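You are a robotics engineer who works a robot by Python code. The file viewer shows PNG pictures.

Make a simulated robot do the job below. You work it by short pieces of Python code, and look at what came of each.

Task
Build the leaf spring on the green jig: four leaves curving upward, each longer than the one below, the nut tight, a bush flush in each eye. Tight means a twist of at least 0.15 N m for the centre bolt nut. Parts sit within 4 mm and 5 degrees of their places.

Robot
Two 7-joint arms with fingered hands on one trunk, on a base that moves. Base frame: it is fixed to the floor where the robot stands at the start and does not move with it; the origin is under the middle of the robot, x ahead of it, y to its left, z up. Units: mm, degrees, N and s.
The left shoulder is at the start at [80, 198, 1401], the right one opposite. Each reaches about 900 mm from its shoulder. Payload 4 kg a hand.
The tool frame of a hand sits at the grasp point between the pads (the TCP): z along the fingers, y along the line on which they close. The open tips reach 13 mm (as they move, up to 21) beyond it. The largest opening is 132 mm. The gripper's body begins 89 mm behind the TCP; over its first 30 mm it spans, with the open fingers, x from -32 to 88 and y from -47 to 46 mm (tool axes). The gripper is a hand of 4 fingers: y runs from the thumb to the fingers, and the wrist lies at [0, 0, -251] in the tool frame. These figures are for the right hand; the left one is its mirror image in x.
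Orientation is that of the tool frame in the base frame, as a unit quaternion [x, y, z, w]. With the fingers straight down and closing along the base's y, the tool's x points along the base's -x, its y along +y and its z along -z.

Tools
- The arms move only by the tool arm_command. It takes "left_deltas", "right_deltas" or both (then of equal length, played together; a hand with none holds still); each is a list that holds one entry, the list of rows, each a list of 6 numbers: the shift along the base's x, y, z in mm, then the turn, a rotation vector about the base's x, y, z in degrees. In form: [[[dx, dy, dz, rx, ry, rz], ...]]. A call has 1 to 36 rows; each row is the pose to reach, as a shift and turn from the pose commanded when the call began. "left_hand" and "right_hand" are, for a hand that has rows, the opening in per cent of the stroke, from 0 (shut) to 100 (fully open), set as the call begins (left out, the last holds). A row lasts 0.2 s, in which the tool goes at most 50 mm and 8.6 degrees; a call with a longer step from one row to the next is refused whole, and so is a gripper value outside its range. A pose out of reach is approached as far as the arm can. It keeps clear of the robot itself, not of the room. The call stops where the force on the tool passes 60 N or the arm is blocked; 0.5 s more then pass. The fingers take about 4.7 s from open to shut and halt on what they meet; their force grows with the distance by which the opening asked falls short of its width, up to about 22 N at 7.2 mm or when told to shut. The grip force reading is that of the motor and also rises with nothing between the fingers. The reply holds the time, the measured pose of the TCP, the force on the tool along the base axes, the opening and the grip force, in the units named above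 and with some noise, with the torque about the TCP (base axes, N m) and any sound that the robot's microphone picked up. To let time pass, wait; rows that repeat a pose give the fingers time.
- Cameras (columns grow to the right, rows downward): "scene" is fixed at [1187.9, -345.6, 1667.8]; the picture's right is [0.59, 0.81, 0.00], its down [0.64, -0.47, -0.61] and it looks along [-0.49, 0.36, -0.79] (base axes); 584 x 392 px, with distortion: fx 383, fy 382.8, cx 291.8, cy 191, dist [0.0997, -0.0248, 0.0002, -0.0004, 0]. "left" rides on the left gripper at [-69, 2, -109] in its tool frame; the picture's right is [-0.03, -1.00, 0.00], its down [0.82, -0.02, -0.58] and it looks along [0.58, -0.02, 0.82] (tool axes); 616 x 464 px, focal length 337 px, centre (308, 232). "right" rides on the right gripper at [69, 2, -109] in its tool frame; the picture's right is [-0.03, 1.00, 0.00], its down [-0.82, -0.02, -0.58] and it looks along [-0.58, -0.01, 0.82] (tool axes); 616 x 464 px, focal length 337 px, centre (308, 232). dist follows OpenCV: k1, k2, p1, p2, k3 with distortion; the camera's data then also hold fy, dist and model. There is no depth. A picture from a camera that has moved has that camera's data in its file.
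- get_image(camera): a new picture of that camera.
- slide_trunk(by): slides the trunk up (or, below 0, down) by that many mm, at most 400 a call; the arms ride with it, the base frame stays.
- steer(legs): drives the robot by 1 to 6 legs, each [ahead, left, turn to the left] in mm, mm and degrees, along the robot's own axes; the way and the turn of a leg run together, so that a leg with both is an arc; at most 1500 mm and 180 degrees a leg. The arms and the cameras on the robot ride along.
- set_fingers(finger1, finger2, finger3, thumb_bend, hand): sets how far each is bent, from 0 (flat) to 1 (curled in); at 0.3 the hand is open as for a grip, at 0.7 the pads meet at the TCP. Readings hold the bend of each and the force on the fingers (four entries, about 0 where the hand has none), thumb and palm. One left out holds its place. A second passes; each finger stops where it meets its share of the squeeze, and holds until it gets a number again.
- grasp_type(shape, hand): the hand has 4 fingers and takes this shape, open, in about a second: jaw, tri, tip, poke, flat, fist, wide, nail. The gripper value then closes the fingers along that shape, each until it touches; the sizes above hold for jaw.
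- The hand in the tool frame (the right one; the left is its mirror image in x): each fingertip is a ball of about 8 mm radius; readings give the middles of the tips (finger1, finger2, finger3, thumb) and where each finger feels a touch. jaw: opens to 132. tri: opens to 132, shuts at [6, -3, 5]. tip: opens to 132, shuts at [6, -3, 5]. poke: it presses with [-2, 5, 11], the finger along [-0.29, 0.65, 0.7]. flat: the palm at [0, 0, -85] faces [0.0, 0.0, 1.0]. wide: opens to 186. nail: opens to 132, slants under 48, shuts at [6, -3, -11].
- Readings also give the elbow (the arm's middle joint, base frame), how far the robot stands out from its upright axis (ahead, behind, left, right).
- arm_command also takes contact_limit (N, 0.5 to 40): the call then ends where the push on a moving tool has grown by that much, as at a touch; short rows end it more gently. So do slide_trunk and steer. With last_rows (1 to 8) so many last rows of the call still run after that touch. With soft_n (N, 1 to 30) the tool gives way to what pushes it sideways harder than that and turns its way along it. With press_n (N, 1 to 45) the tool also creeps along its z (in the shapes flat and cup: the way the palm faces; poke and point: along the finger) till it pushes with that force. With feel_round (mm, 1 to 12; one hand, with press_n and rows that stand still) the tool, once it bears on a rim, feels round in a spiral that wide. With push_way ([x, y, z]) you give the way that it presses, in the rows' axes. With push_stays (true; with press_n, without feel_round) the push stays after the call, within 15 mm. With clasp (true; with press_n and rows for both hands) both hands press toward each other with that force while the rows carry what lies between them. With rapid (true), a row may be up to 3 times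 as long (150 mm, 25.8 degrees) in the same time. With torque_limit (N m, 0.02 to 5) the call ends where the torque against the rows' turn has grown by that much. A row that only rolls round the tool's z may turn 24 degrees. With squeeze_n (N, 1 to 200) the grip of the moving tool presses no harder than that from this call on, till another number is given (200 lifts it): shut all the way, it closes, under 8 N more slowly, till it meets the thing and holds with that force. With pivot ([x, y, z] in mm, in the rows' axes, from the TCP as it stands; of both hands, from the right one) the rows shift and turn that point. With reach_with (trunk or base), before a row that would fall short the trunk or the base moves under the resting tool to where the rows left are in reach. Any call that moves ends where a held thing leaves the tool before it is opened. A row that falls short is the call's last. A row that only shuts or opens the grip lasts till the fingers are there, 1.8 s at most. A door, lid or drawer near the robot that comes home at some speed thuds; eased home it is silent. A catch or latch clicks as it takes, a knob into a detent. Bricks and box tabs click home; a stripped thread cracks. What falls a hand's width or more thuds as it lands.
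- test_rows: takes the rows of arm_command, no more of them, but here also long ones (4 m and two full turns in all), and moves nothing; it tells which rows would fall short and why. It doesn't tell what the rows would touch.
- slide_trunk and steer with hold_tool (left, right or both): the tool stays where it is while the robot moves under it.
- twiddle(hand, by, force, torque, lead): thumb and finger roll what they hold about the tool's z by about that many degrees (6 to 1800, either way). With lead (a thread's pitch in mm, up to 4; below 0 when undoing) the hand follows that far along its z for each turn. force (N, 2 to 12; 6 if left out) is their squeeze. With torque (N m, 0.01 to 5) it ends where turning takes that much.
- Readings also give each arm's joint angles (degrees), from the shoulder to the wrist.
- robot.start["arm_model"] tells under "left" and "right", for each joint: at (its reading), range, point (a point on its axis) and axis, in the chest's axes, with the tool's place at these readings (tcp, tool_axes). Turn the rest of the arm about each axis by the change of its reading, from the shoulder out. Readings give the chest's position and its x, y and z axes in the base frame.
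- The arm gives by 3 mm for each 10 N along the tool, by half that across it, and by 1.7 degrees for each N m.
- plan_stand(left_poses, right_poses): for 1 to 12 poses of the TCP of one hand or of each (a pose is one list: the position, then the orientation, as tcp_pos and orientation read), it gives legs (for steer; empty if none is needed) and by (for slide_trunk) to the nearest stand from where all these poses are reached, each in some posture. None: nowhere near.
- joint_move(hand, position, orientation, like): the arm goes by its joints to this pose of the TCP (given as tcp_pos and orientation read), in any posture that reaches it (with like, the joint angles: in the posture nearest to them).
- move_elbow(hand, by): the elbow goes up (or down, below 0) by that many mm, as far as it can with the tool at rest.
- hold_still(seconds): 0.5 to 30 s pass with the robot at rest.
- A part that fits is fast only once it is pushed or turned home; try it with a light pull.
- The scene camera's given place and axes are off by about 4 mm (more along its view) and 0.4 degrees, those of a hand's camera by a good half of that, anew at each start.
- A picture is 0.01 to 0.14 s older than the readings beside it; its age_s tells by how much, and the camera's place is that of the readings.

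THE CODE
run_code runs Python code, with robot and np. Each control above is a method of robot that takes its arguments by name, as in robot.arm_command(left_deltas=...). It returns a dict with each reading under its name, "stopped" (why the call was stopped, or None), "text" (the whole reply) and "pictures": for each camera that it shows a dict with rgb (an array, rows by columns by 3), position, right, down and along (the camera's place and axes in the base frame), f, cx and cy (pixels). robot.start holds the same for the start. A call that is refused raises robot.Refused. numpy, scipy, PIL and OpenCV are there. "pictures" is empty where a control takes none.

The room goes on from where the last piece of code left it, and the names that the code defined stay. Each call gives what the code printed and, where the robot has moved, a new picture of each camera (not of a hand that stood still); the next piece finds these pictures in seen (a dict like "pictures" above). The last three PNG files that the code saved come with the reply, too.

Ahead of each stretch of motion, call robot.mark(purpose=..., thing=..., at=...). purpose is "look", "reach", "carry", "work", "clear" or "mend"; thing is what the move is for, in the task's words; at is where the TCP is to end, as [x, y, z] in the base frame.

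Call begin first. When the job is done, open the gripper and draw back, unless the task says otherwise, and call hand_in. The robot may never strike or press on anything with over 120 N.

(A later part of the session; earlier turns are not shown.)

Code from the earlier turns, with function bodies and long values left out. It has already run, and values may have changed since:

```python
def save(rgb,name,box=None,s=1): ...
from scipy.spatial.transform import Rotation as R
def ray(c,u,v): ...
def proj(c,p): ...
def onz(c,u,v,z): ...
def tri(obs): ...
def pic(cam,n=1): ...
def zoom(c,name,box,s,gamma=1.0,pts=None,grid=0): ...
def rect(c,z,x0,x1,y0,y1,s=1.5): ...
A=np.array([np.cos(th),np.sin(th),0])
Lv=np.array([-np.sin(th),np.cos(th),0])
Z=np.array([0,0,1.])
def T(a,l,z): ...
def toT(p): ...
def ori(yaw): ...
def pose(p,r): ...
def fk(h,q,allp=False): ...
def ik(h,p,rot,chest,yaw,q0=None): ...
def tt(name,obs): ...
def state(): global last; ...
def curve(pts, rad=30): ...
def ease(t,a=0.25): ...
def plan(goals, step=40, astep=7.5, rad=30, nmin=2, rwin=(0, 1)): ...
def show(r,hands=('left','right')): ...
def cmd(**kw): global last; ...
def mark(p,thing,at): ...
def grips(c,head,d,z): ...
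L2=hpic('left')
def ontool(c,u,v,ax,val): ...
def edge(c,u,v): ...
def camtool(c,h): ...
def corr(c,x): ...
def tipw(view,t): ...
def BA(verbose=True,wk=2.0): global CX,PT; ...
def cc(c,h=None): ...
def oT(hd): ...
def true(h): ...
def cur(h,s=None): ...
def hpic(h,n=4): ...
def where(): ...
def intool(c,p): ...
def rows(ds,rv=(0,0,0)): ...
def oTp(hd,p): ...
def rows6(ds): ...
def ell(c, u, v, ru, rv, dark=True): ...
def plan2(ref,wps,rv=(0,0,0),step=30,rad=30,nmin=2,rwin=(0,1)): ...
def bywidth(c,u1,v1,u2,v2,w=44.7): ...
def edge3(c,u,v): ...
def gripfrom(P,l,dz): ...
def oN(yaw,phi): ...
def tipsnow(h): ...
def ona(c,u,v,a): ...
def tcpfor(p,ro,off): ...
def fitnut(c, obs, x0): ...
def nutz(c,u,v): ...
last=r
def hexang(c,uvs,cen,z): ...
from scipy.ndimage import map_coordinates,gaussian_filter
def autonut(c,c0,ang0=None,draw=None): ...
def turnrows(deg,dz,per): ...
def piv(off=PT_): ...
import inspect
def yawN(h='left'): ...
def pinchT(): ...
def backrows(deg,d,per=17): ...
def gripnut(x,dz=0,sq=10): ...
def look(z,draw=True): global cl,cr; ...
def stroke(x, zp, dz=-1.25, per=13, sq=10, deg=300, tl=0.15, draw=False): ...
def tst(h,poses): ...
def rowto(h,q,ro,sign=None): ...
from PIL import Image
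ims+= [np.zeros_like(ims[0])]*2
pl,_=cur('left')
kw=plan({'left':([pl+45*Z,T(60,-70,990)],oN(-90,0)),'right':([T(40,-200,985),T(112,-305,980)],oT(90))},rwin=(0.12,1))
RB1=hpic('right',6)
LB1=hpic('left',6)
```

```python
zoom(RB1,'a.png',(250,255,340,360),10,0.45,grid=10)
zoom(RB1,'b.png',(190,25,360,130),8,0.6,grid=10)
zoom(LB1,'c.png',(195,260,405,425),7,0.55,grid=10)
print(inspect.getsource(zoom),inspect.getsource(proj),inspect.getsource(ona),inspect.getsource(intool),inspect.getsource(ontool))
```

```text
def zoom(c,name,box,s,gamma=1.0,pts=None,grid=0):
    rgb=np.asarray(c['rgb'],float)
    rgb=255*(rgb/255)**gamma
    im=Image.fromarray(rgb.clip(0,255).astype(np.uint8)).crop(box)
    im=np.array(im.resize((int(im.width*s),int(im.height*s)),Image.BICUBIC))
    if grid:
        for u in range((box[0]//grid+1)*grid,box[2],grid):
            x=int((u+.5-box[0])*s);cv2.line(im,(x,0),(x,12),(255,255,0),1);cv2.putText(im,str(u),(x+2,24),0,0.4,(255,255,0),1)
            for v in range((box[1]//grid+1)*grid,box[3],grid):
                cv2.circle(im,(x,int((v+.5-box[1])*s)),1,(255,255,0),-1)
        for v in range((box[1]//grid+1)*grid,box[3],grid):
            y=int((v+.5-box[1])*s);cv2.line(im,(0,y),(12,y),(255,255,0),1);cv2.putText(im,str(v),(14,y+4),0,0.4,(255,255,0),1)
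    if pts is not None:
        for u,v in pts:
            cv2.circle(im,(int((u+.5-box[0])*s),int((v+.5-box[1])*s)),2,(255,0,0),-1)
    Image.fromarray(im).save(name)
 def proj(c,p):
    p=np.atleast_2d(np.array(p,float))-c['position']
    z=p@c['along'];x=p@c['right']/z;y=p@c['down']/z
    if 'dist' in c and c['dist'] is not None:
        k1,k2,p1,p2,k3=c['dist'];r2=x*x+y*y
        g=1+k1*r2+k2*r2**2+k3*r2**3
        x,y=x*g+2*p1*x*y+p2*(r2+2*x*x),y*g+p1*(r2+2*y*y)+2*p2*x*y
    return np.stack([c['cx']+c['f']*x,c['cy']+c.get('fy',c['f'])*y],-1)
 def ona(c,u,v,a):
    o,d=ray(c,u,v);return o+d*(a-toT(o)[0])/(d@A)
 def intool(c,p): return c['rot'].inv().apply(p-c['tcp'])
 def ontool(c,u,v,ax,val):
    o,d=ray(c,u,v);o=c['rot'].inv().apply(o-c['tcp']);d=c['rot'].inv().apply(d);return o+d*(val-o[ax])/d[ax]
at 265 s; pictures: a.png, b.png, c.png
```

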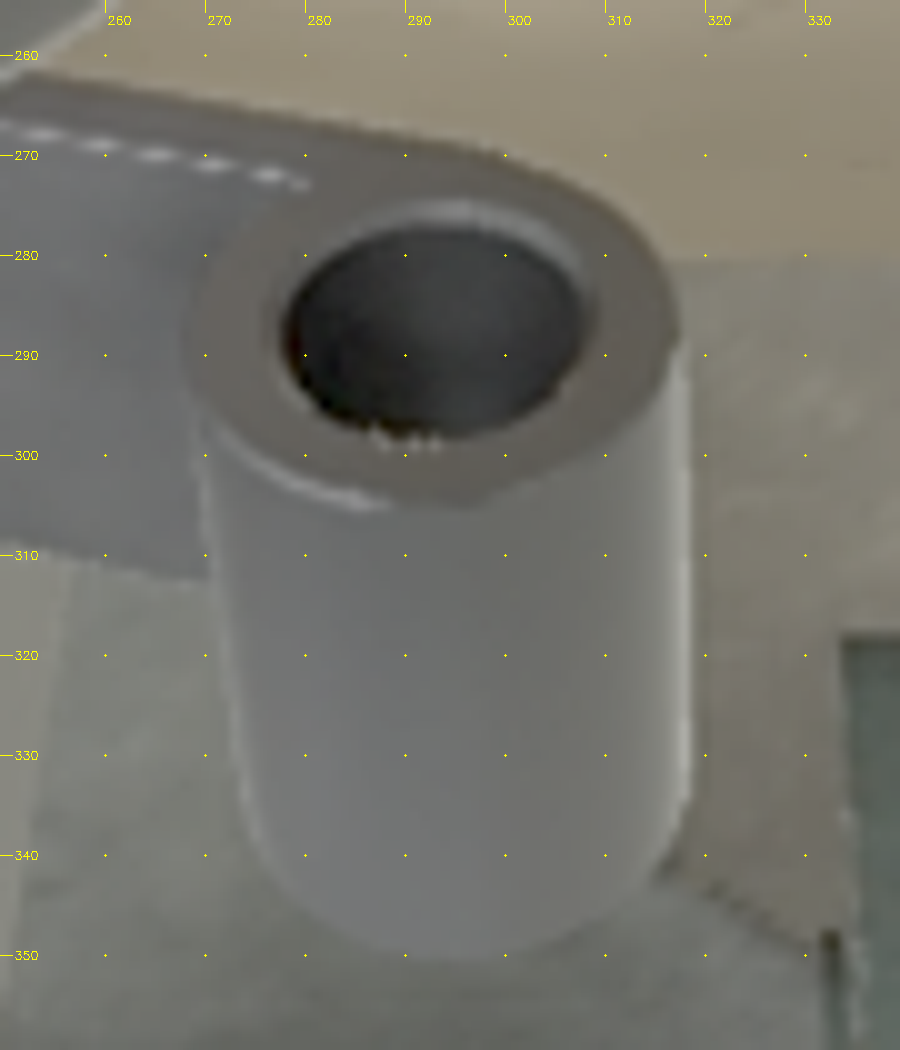

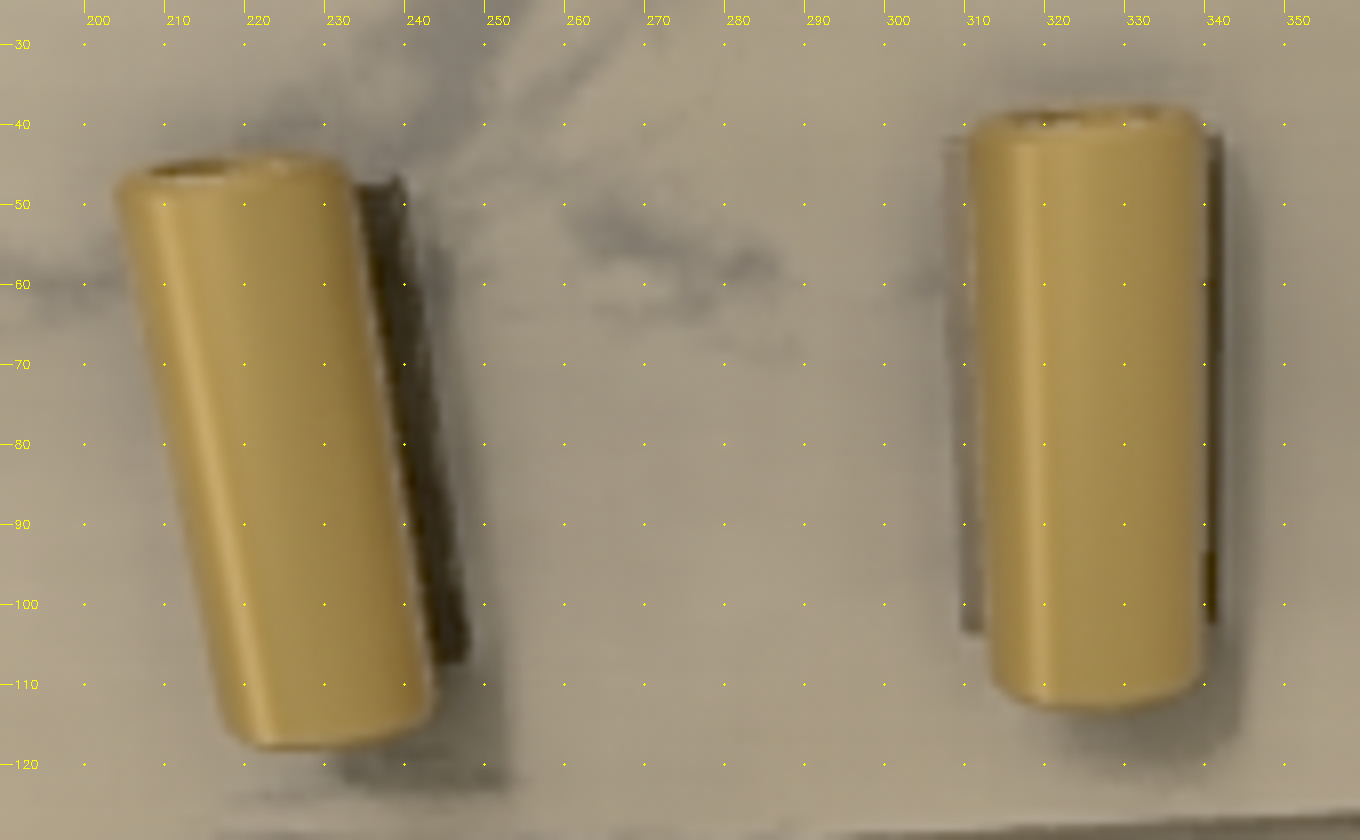

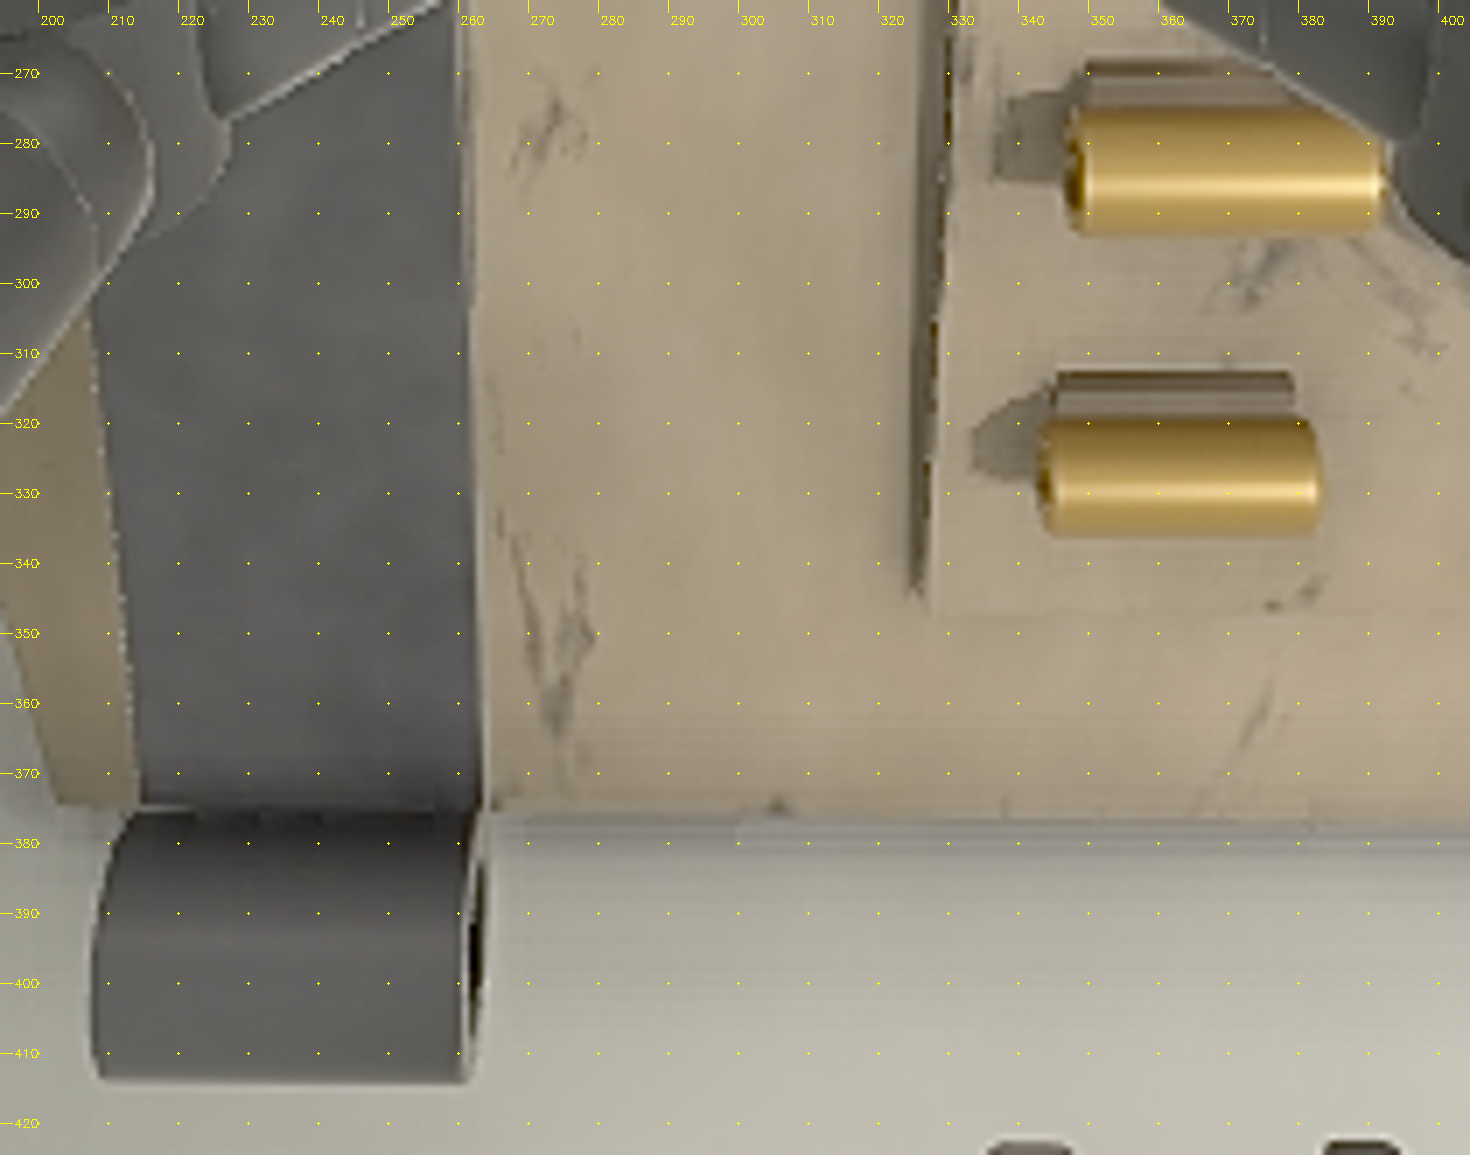

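```python
from scipy.spatial import ConvexHull
from scipy.optimize import least_squares
def cylframe(x):
    ax=R.from_rotvec(Z*x[3],degrees=True).apply(R.from_rotvec(-Lv*x[4],degrees=True).apply(A))  # pitch>0: far end up
    e1=np.cross(Z,ax);e1/=np.linalg.norm(e1);return T(*x[:3]),ax,e1,np.cross(ax,e1)
def circ(x,s,r,th):
    c0,ax,e1,e2=cylframe(x);return c0+np.multiply.outer(s+0*th,ax)+np.multiply.outer(r*np.cos(th),e1)+np.multiply.outer(r*np.sin(th),e2)
def silh(c,x,ch,step=1.5):
    th=np.linspace(0,2*np.pi,180,endpoint=False);Rr,L=x[5],x[6]
    P=np.vstack([circ(x,s,r,th) for s,r in((-L/2,Rr-ch),(-L/2+ch,Rr),(L/2-ch,Rr),(L/2,Rr-ch))])
    return proj(c,P)
def resamp(H,step):
    H=np.vstack([H,H[:1]]);s=np.r_[0,np.cumsum(np.linalg.norm(np.diff(H,axis=0),axis=1))]
    t=np.arange(0,s[-1],step);f=lambda t:np.stack([np.interp(t%s[-1],s,H[:,i]) for i in(0,1)],1)
    Q=f(t);d=f(t+.4)-f(t-.4);n=np.c_[d[:,1],-d[:,0]];n/=np.linalg.norm(n,axis=1)[:,None]
    if np.mean(np.sum(n*(Q-Q.mean(0)),1))<0:n=-n
    return Q,n
def edges(c,Q,n,rng):
    g=(np.asarray(c['rgb'],float)/255)**0.8;o=np.arange(-rng,rng+.01,0.1)
    S=Q[:,None,:]+o[None,:,None]*n[:,None,:]
    val=lambda S:np.stack([map_coordinates(g[:,:,k],[S[...,1],S[...,0]],order=3,mode='nearest') for k in range(3)],-1)
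    d=val(S+0.5*n[:,None,:])-val(S-0.5*n[:,None,:]);m=d.mean(-1,keepdims=True)
    G=np.sqrt(m[...,0]**2+3*((d-m)**2).sum(-1));i=(G*np.exp(-(o/rng)**2*0.5)).argmax(1)
    return Q+o[i][:,None]*n,G[np.arange(len(Q)),i]
def cylfit(cams,x0,free,ch=1.0,bore=None,masks=None,rngs=(4,2.5,1.5,1.2),draw=None,thr=0.012):
    x=np.array(x0,float);free=list(free);th=np.linspace(0,2*np.pi,120,endpoint=False)
    sets=lambda c,x,k:silh(c,x,ch) if k==0 else proj(c,circ(x,bore[1],bore[0],th))
    for rng in rngs:
        obs=[]
        for j,c in enumerate(cams):
            for k in ((0,1) if bore and j in bore[2] else (0,)):
                U=sets(c,x,k);Q,n=resamp(U[ConvexHull(U).vertices],1.2);E,G=edges(c,Q,n,rng);ok=G>thr
                if masks and masks[j]: ok&=masks[j](Q)
                obs.append((c,k,E[ok],n[ok],np.minimum(G[ok]/0.05,1)))
        def res(v):
            y=x.copy();y[free]=v
            return np.concatenate([w*((n@sets(c,y,k).T).max(1)-(E*n).sum(1)) for c,k,E,n,w in obs])
        s=least_squares(res,x[free],loss='cauchy',f_scale=0.3,diff_step=None,x_scale=1.0);x[free]=s.x
    print('cyl',x.round(2).tolist(),'med res',np.median(np.abs(s.fun)).round(2),len(s.fun))
    if draw:
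        ims=[]
        for j,c in enumerate(cams):
            U=silh(c,x,ch);Q,_=resamp(U[ConvexHull(U).vertices],3)
            if bore and j in bore[2]: Q=np.vstack([Q,sets(c,x,1)[::5]])
            m=Q.mean(0);hw=int(np.abs(Q-m).max()+10);zoom(c,draw,(int(m[0]-hw),int(m[1]-hw),int(m[0]-hw)+2*hw,int(m[1]-hw)+2*hw),700/(2*hw),0.5,pts=Q);ims.append(np.array(Image.open(draw).resize((700,700))))
        Image.fromarray(np.hstack(ims)).save(draw)
    return x
print(toT(ona(RB1,292.7,287,25.3)))
b1=cylfit([RB1,LB1],[132,-319,840,0,0,10,45],[0,1,2,3,5,6],draw='a.png')
b2=cylfit([RB1,LB1],[130,-249,840,0,0,10,45],[0,1,2,3,5,6],draw='b.png')
e0=toT(ona(RB1,292.7,287,25.3))
eR=cylfit([RB1,LB1],[2.8,e0[1],e0[2],0,0,16,45],[0,1,2,3,5,6],ch=0.5,draw='c.png')
eRr=cylfit([RB1],eR,[0,1,2,3],ch=0.5)
for u in (277.6,307.7,276,309.3): print(toT(ona(RB1,u,287,eR[0]+22.5-(1 if u in(277.6,307.7) else 0))))
for uv in ((307.5,42),(342.3,41),(309.8,104),(341.7,103)): print('cradle',toT(onz(RB1,*uv,833)))
print([toT(onz(LB1,*uv,z)) for uv,z in(((346,312.5),827.5),((346,315.5),832))])
```

```text
[  25.3  -291.55  935.36]
cyl [132.07, -316.66, 840.5, 1.33, 0.0, 9.68, 44.39] med res 0.1 256
cyl [130.09, -248.58, 838.45, -4.63, 0.0, 9.25, 44.45] med res 0.3 257
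cyl [3.42, -291.69, 935.35, 0.48, 0.0, 16.04, 44.33] med res 0.17 329
cyl [4.75, -291.66, 936.48, 0.99, 0.0, 16.04, 44.33] med res 0.14 177
[  24.92 -281.76  934.72]
[  24.92 -301.18  935.22]
[  25.92 -280.89  935.71]
[  25.92 -302.23  936.26]
cradle [ 152.28 -304.3   833.  ]
cradle [ 152.25 -327.66  833.  ]
cradle [ 112.02 -304.9   833.  ]
cradle [ 112.11 -328.51  833.  ]
[array([ 112.51, -305.86,  827.5 ]), array([ 112.07, -305.91,  832.  ])]
at 265 s; pictures: a.png, b.png, c.png
```

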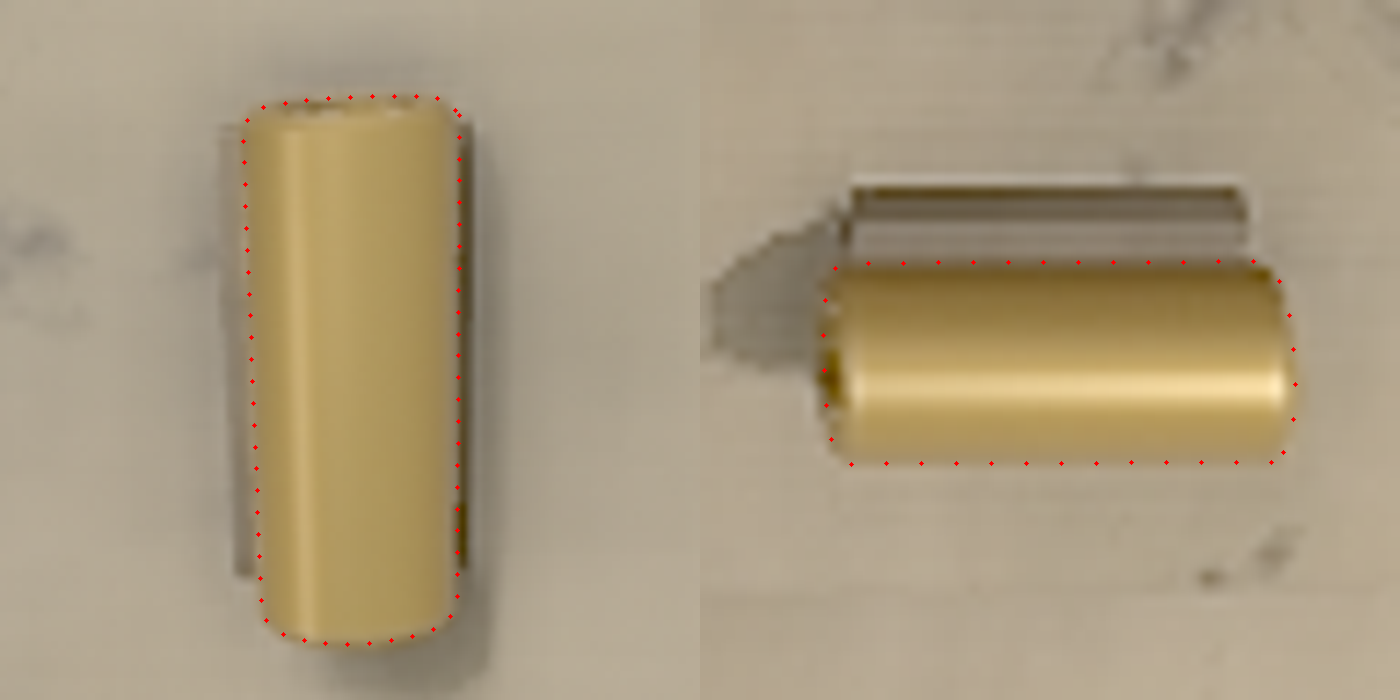

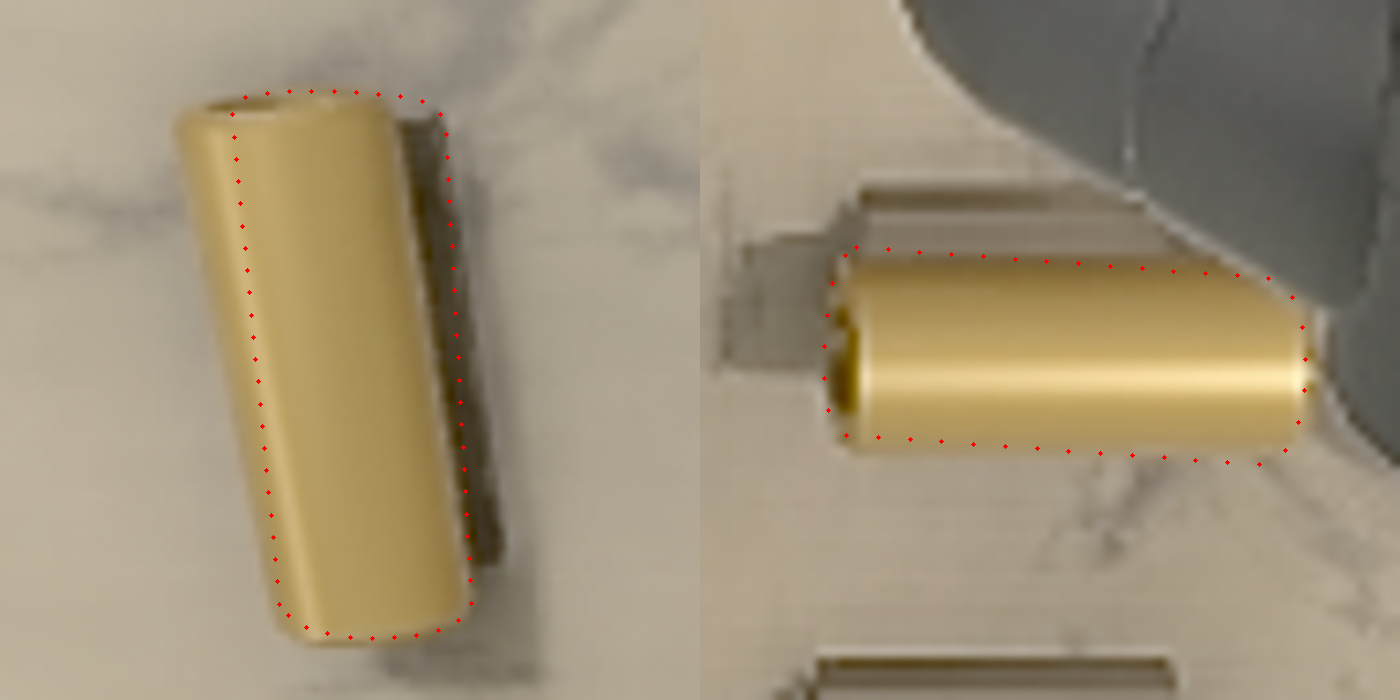

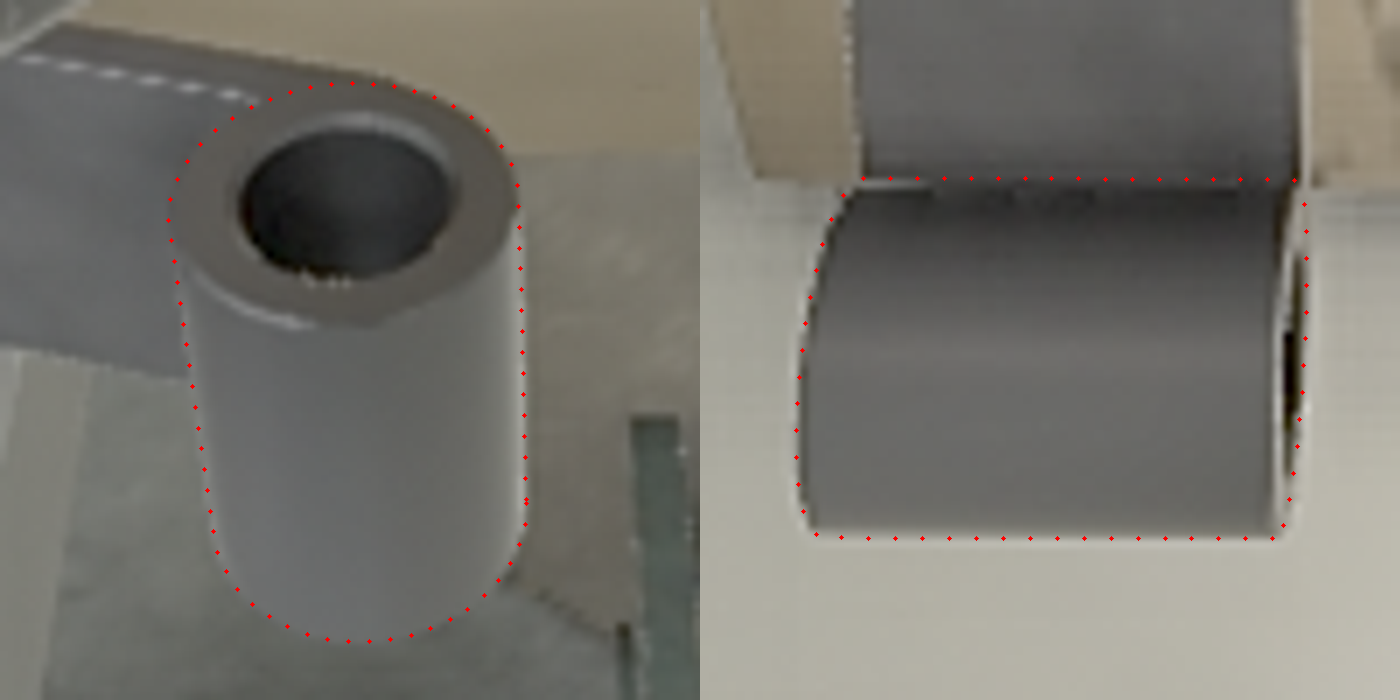

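```python
b2=cylfit([RB1,LB1],[130.2,-246.7,840.5,1.3,0,9.68,44.4],[0,1,2,3],rngs=(1.5,1.2),masks=[None,lambda Q:Q[:,0]<378])
FR=np.array([-18,0,5.]);FL=np.array([18,0,5.])
def bushpose(b,off,s=3.5,dz=0):
    c0,ax,_,_=cylframe(b);ro=oN(b[3]+(0 if off[0]<0 else -180),0)
    return tcpfor(c0+s*ax+dz*Z,ro,off),ro
q,ro=bushpose(b1,FR,dz=2.5);print(toT(q))
kw=plan({'right':([q+55*Z,q],ro)},step=25)
t=robot.test_rows(**kw)['text'];print(t)
if t.startswith('every'):
    mark('reach','bush',q);cmd(**kw);print(last['right_joint angles'],toT(np.array(last['right_elbow'])))
    RB2=hpic('right',6);LB2=hpic('left',6)
    zoom(RB2,'r.png',(200,120,420,320),5,0.55,grid=20);zoom(LB2,'l.png',(300,270,440,400),7,0.55,grid=10)
    bb=cylfit([RB2],b1,[0,1,2,3],draw='a.png',rngs=(3,2,1.5))
    print(intool(RB2,T(*bb[:3])),tipsnow('right'))
```

```text
cyl [130.24, -246.51, 840.32, 1.28, 0.0, 9.68, 44.4] med res 0.06 228
[ 153.56 -316.16  848.  ]
every row is in reach
right fingertips at the last pose, as now bent (base frame): [[772.0, -349.0, 844.0], [736.0, -343.0, 844.0], [745.0, -292.0, 844.0], [781.0, -299.0, 844.0]]
t 267.2 stopped: None
   right joints allow a turn about the tool's z of: [320.0, -30.0]
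   chest position: [332.1, 65.8, 1366.7]
right T [ 153.53 -317.01  850.6 ] ypr [170.24  -0.02  -0.23] F [-0.4, -0.2, 0.9] M [0.0, 0.02, 0.04] w 34.5 g 0.0 [0.0, 0.1, 0.0, 0.1, 0.0, 0.0]
[14.4, -10.9, 57.6, 47.9, 141.5, 116.2, -143.9] [-146.97 -240.67 1112.3 ]
cyl [131.93, -317.09, 841.01, 1.56, 0.0, 9.68, 44.39] med res 0.15 224
[-21.68   0.42   7.7 ] (array([[ 18.31,  26.11,   4.66],
       [-18.18,  26.31,   4.58],
       [-17.98, -25.47,   4.85],
       [ 18.68, -24.69,   4.93]]), array([[ 172.32, -342.15,  844.  ],
       [ 135.83, -342.94,  844.  ],
       [ 135.21, -291.16,  844.  ],
       [ 171.88, -291.35,  844.  ]]))
at 267 s; pictures: scene, right, r.png, l.png, a.png
```

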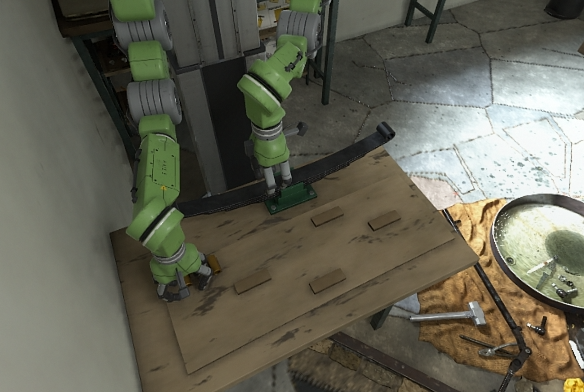

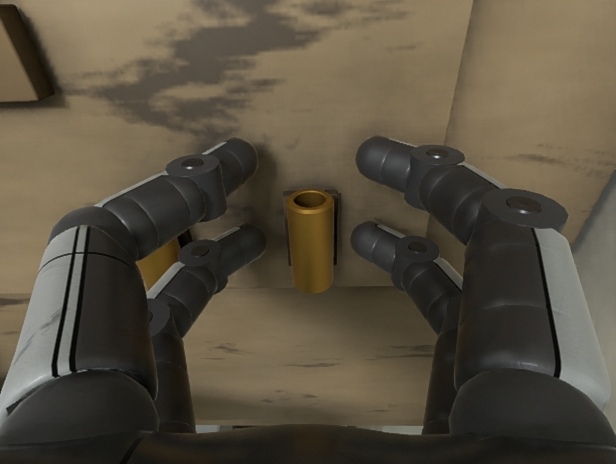

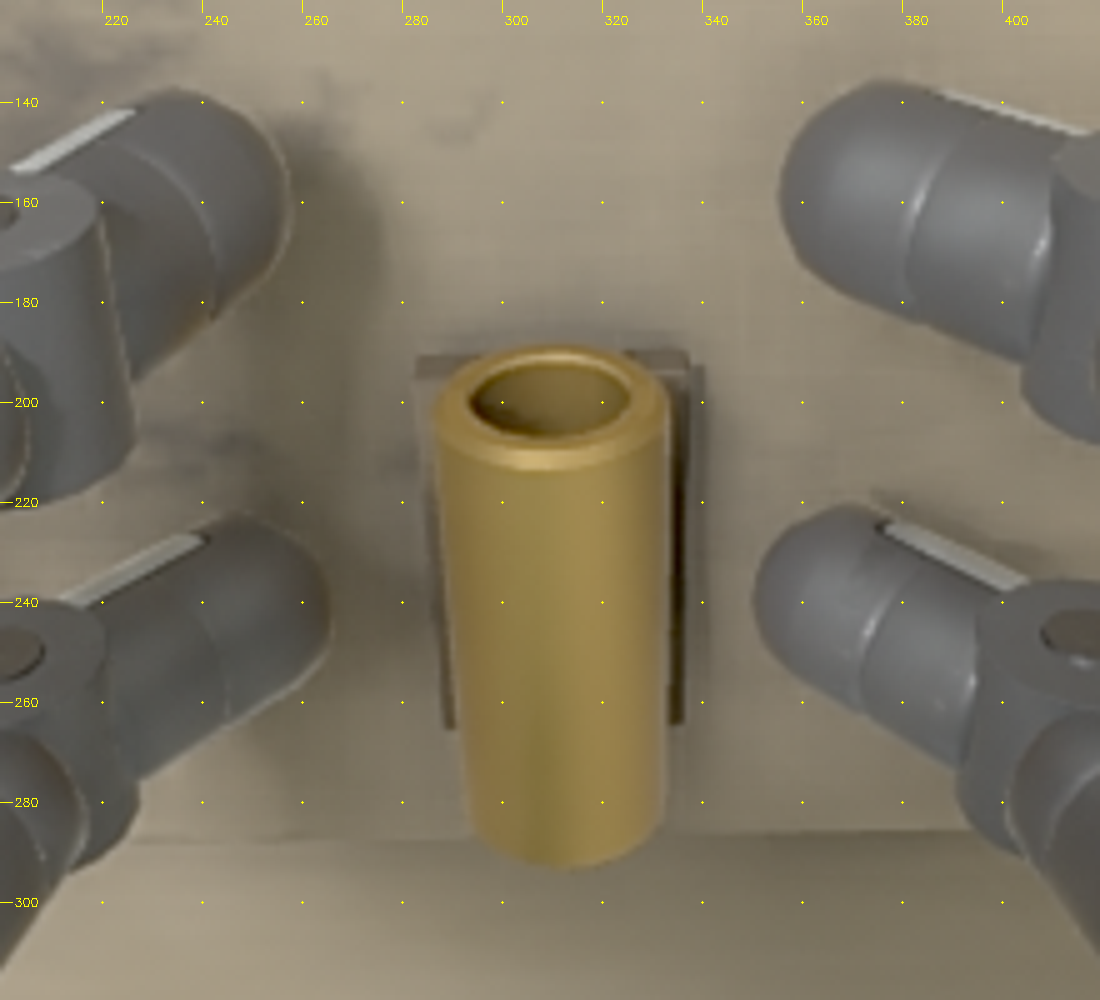

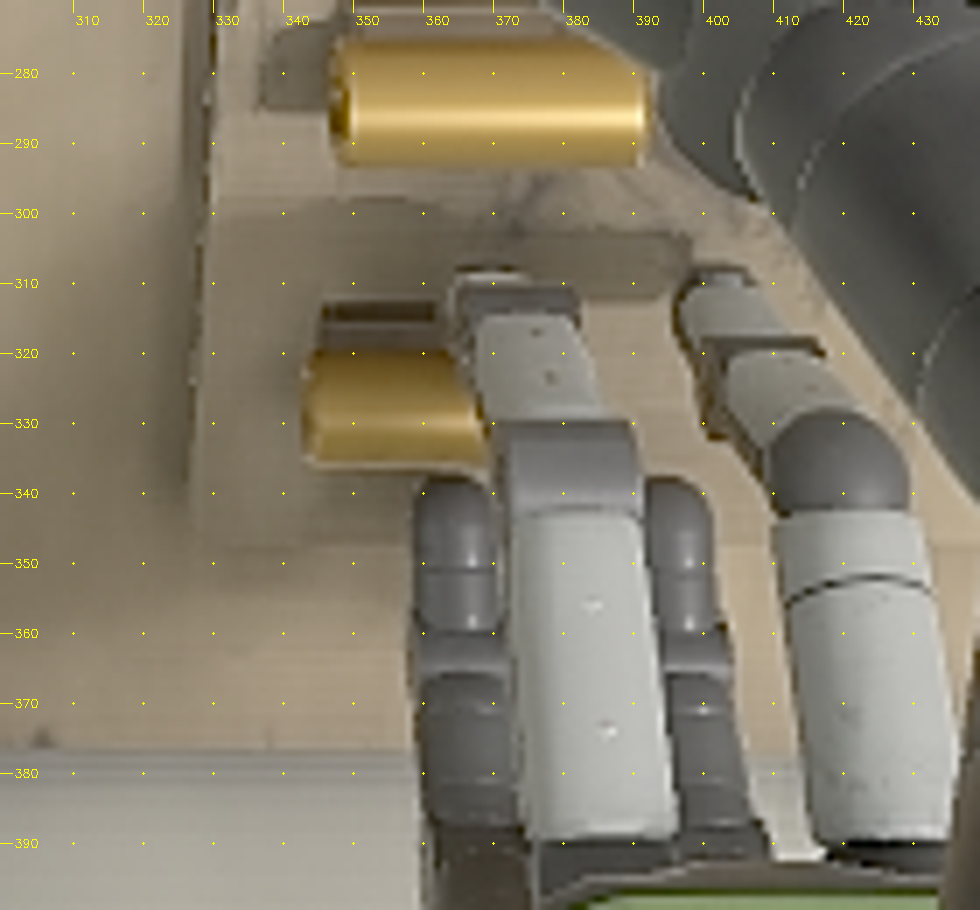

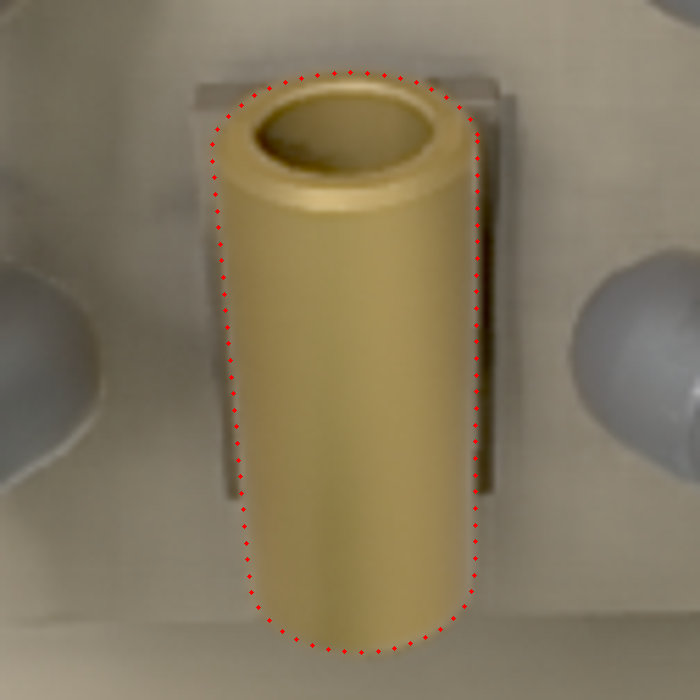

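```python
p,_=true('right');mark('reach','bush',p-3.3*Z)
r=cmd(right_deltas=rows([(0,0,-2),(0,0,-3.3),(0,0,-3.3),(0,0,-3.3),(0,0,-3.3),(0,0,-3.3)]),right_hand=0,squeeze_n=12)
print(r['right_fingertips'],r['right_touch'])
def inhand(c,x0,draw=None,other=None):
    m=lambda Q:(np.abs(Q[:,1]-240)>17)
    b=cylfit([c],x0,[0,1,2,3,4],masks=[m],rngs=(4,3,2,1.5),draw=draw,ch=1.2)
    c0,ax,_,_=cylframe(b);print('in tool',intool(c,c0),c['rot'].inv().apply(ax).round(3).tolist());return b
RB3=hpic('right',6);bb=inhand(RB3,np.r_[toT(RB3['tcp']+RB3['rot'].apply([-21.7,0.4,4.5])),1.5,0,9.68,44.4],'a.png')
```

```text
t 268.8 stopped: None
   right joints allow a turn about the tool's z of: [320.0, -30.0]
   chest position: [332.0, 65.8, 1366.6]
right T [ 152.88 -316.82  843.7 ] ypr [170.24   0.09  -0.24] F [0.6, -0.2, -0.3] M [0.01, 0.01, 0.05] w 1.4 g 3.1 [0.0, 0.6, 0.3, 0.1, 0.0, 0.1]
[[16.9, 8.1, 5.8], [-18.4, 18.2, 4.6], [-18.1, -15.9, 5.2], [19.9, -7.0, 5.9]] [None, [-18.8, 11.3, 4.6], [-18.1, -8.8, 4.7], None]
cyl [132.52, -317.6, 842.89, 1.76, -0.47, 9.68, 44.4] med res 0.1 173
in tool [-20.88   0.22   2.21] [1.0, -0.012, 0.012]
at 269 s; pictures: scene, right, a.png
```

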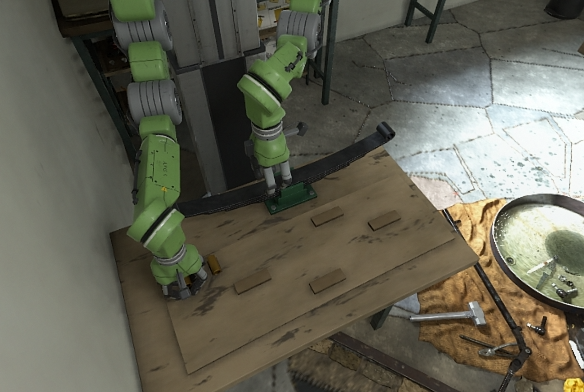

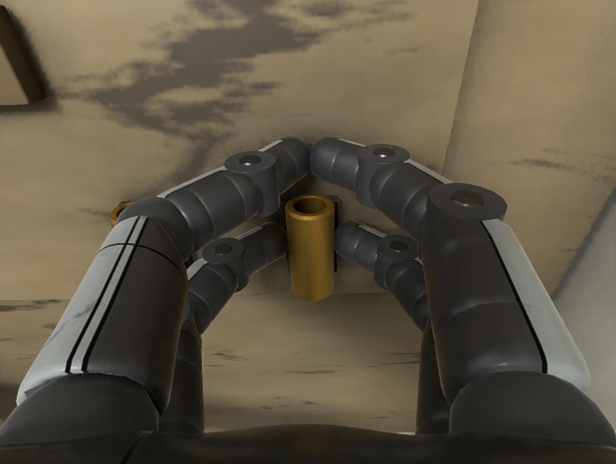

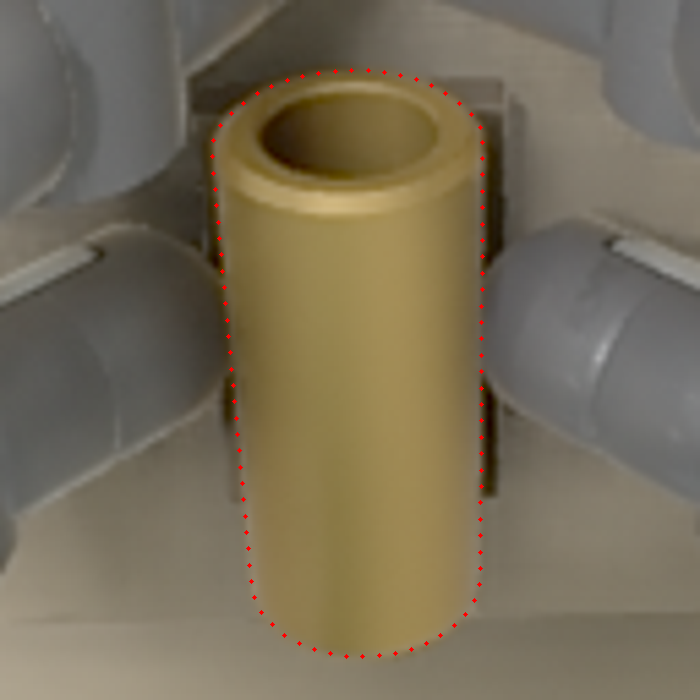

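```python
print(tipsnow('right')[0])
BO=np.array([-21.3,0.3,4.3])
def eyepose(e,gap,bo,sgn=1,yaw=None):
    c0,ax,_,_=cylframe(e);ro=oN((e[3] if yaw is None else yaw)+(0 if sgn>0 else -180),0)
    return tcpfor(c0+ax*(44.4+gap),ro,bo),ro
eR[3]=0.7
q,ro=eyepose(eR,10,BO);p,_=cur('right');print(toT(q))
kw=plan({'right':([p+60*Z,q+30*A,q],ro)},step=20)
print(len(kw['right_deltas'][0]))
rw=kw['right_deltas'][0];ex=[list(np.array(rw[-1])+np.r_[-A*d,0,0,0]) for d in (10,20,30,40,50,60,70)]
print(robot.test_rows(right_deltas=[rw+[[float(v) for v in e] for e in ex]])['text'])
```

```text
[[ 18.39   7.27   6.2 ]
 [-17.41  17.41   5.03]
 [-18.02 -15.96   5.17]
 [ 19.17  -6.05   6.26]]
[  79.11 -290.46  939.65]
10
every row is in reach
right fingertips at the last pose, as now bent (base frame): [[638.0, -279.0, 934.0], [601.0, -282.0, 935.0], [607.0, -249.0, 935.0], [641.0, -265.0, 934.0]]
at 269 s; pictures: scene
```

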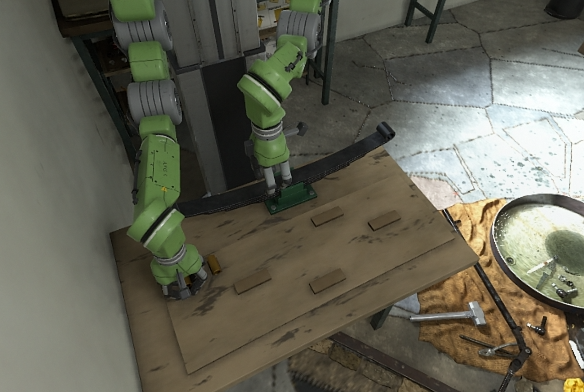

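```python
r=cmd(right_deltas=rows([(0,0,0)]*2))
if min(r['right_finger forces'][1:3])>6:
    p,_=cur('right');kw=plan({'right':([p+60*Z,q+30*A,q],ro)},step=16)
    mark('carry','bush',q);r=cmd(**kw);print(r['right_fingertips'],r['right_touch'],r['right_joint angles'])
    RB4=hpic('right',6);LB4=hpic('left',6)
    zoom(RB4,'r.png',(230,170,390,390),5,0.5,grid=20);zoom(LB4,'l.png',(195,350,375,440),7,0.55,grid=10)
    bb=inhand(RB4,np.r_[toT(RB4['tcp']+RB4['rot'].apply(BO)),1,0,9.68,44.4],'a.png')
```

```text
t 269.3 stopped: None
   right joints allow a turn about the tool's z of: [320.0, -30.0]
   chest position: [332.1, 65.7, 1366.6]
right T [ 152.88 -316.82  843.6 ] ypr [170.24   0.1   -0.12] F [-0.4, 0.7, -0.1] M [-0.01, 0.0, 0.0] w 4.8 g 3.2 [0.1, 2.3, 2.4, 0.0, 0.1, 0.1]
at 269 s; pictures: scene, right
```

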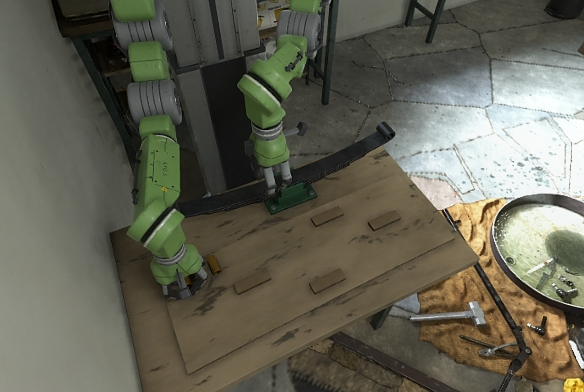

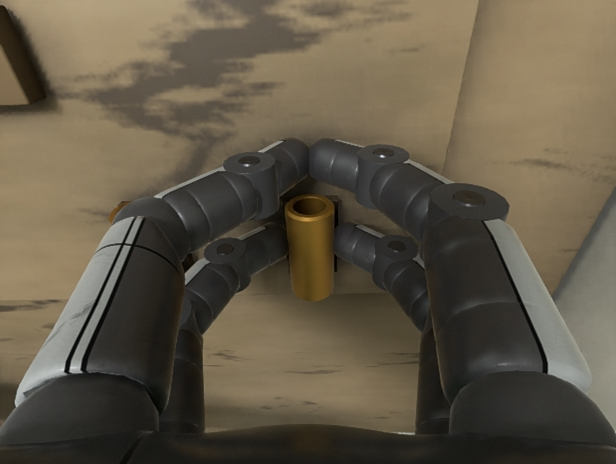

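```python
r=cmd(right_deltas=rows([(0,0,0)]*3),right_hand=0,squeeze_n=200)
print(r['right_fingertips'],r['right_touch'],r['right_bend'])
```

```text
t 270.0 stopped: None
   right joints allow a turn about the tool's z of: [320.0, -30.0]
   chest position: [332.1, 65.7, 1366.6]
right T [ 152.88 -316.82  843.7 ] ypr [170.24   0.1   -0.12] F [-0.4, -0.8, 0.4] M [-0.02, -0.02, 0.01] w 4.8 g 2.8 [0.0, 2.3, 2.3, 0.1, 0.0, 0.1]
[[17.7, 6.3, 5.2], [-18.0, 17.5, 5.2], [-18.4, -14.7, 5.5], [18.7, -5.5, 5.3]] [None, [-18.9, 11.4, 4.1], [-17.8, -8.9, 4.5], None] [0.7, 0.65, 0.66, 0.7]
at 270 s; pictures: scene
```

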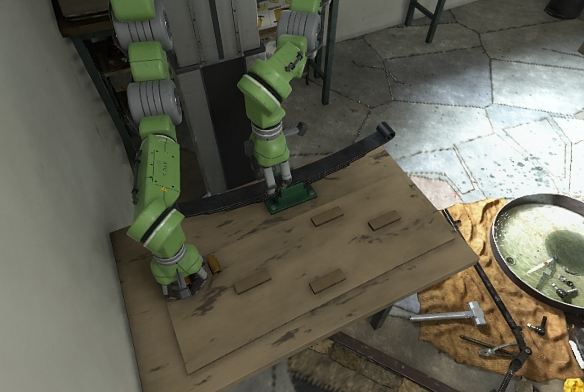

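```python
r=robot.set_fingers(finger2=0.74,finger3=0.74,hand='right');last=r;show(r,['right'])
print(r['right_fingertips'],r['right_touch'],r['right_bend'])
RB3=hpic('right',6);bb=inhand(RB3,np.r_[toT(RB3['tcp']+RB3['rot'].apply([-21.7,0.4,4.5])),1.5,0,9.68,44.4],'a.png')
```

```text
t 270.9 stopped: None
   chest position: [332.0, 65.7, 1366.6]
right T [ 152.9  -316.92  843.8 ] ypr [170.24   0.1   -0.12] F [-0.4, 0.4, 0.1] M [0.0, 0.0, 0.03] w 0.0 g 6.2 [0.0, 6.4, 6.1, 0.0, 0.0, 0.0]
[[17.7, 6.3, 5.2], [-17.6, 16.6, 5.2], [-17.6, -14.1, 5.8], [18.7, -5.5, 5.3]] [None, [-18.3, 11.4, 5.7], [-17.9, -9.1, 4.8], None] [0.7, 0.65, 0.66, 0.7]
cyl [132.87, -317.79, 843.88, 1.37, 2.35, 9.68, 44.4] med res 0.1 171
in tool [-20.57   0.31   1.21] [0.999, -0.006, -0.037]
at 271 s; pictures: scene, right, a.png
```

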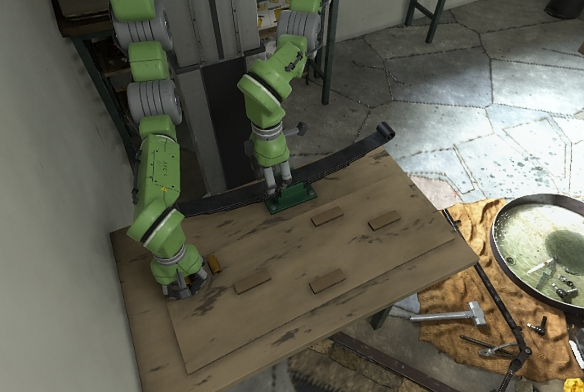

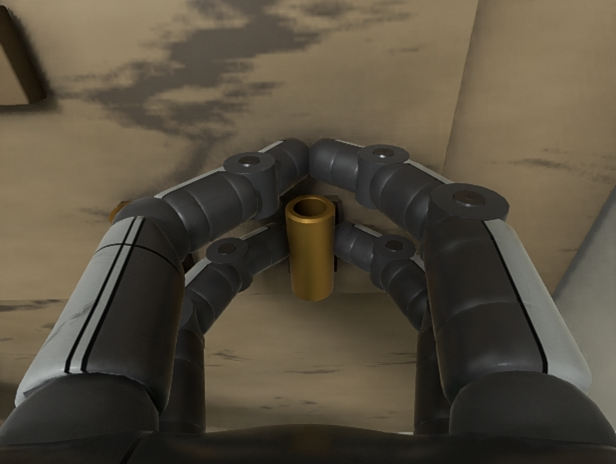

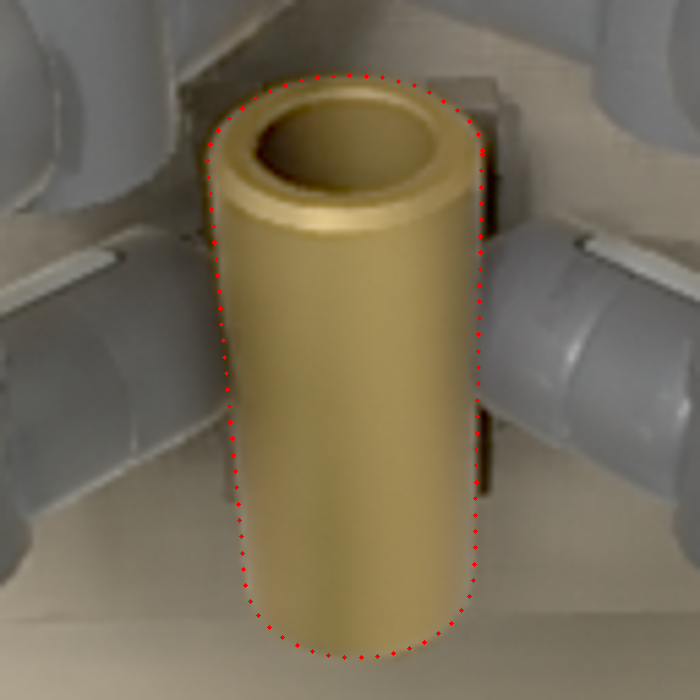

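```python
LB3=hpic('left',6)
mark('carry','bush',q)
r=cmd(right_deltas=rows([(0,0,2),(0,0,5),(0,0,7)]));print(r['right_fingertips'],r['right_touch'])
RB3b=hpic('right',6);LB3b=hpic('left',6)
bb=inhand(RB3b,np.r_[toT(RB3b['tcp']+RB3b['rot'].apply([-20.7,0.3,1.5])),1.5,3,9.68,44.4],'a.png')
ims=[]
for c in (LB2,LB3,LB3b):
    zoom(c,'l.png',(330,300,400,360),8,0.55,grid=10);ims.append(np.array(Image.open('l.png')))
Image.fromarray(np.hstack(ims)).save('l.png')
```

```text
t 271.8 stopped: None
   right joints allow a turn about the tool's z of: [320.0, -30.0]
   chest position: [331.9, 65.8, 1366.7]
right T [ 153.42 -317.54  853.5 ] ypr [170.24   0.1   -0.12] F [0.1, 0.4, -0.6] M [-0.06, -0.01, 0.01] w 0.0 g 5.5 [0.0, 6.1, 6.1, 0.0, 0.1, 0.1]
[[17.7, 6.3, 5.2], [-17.6, 16.6, 5.2], [-17.6, -14.1, 5.8], [18.7, -5.5, 5.3]] [None, [-19.3, 11.0, 3.9], [-17.2, -9.0, 4.0], None]
cyl [133.78, -317.22, 850.24, 1.33, 4.0, 9.68, 44.4] med res 0.1 170
in tool [-20.48   0.26   1.3 ] [0.998, -0.005, -0.067]
at 272 s; pictures: scene, right, a.png, l.png
```

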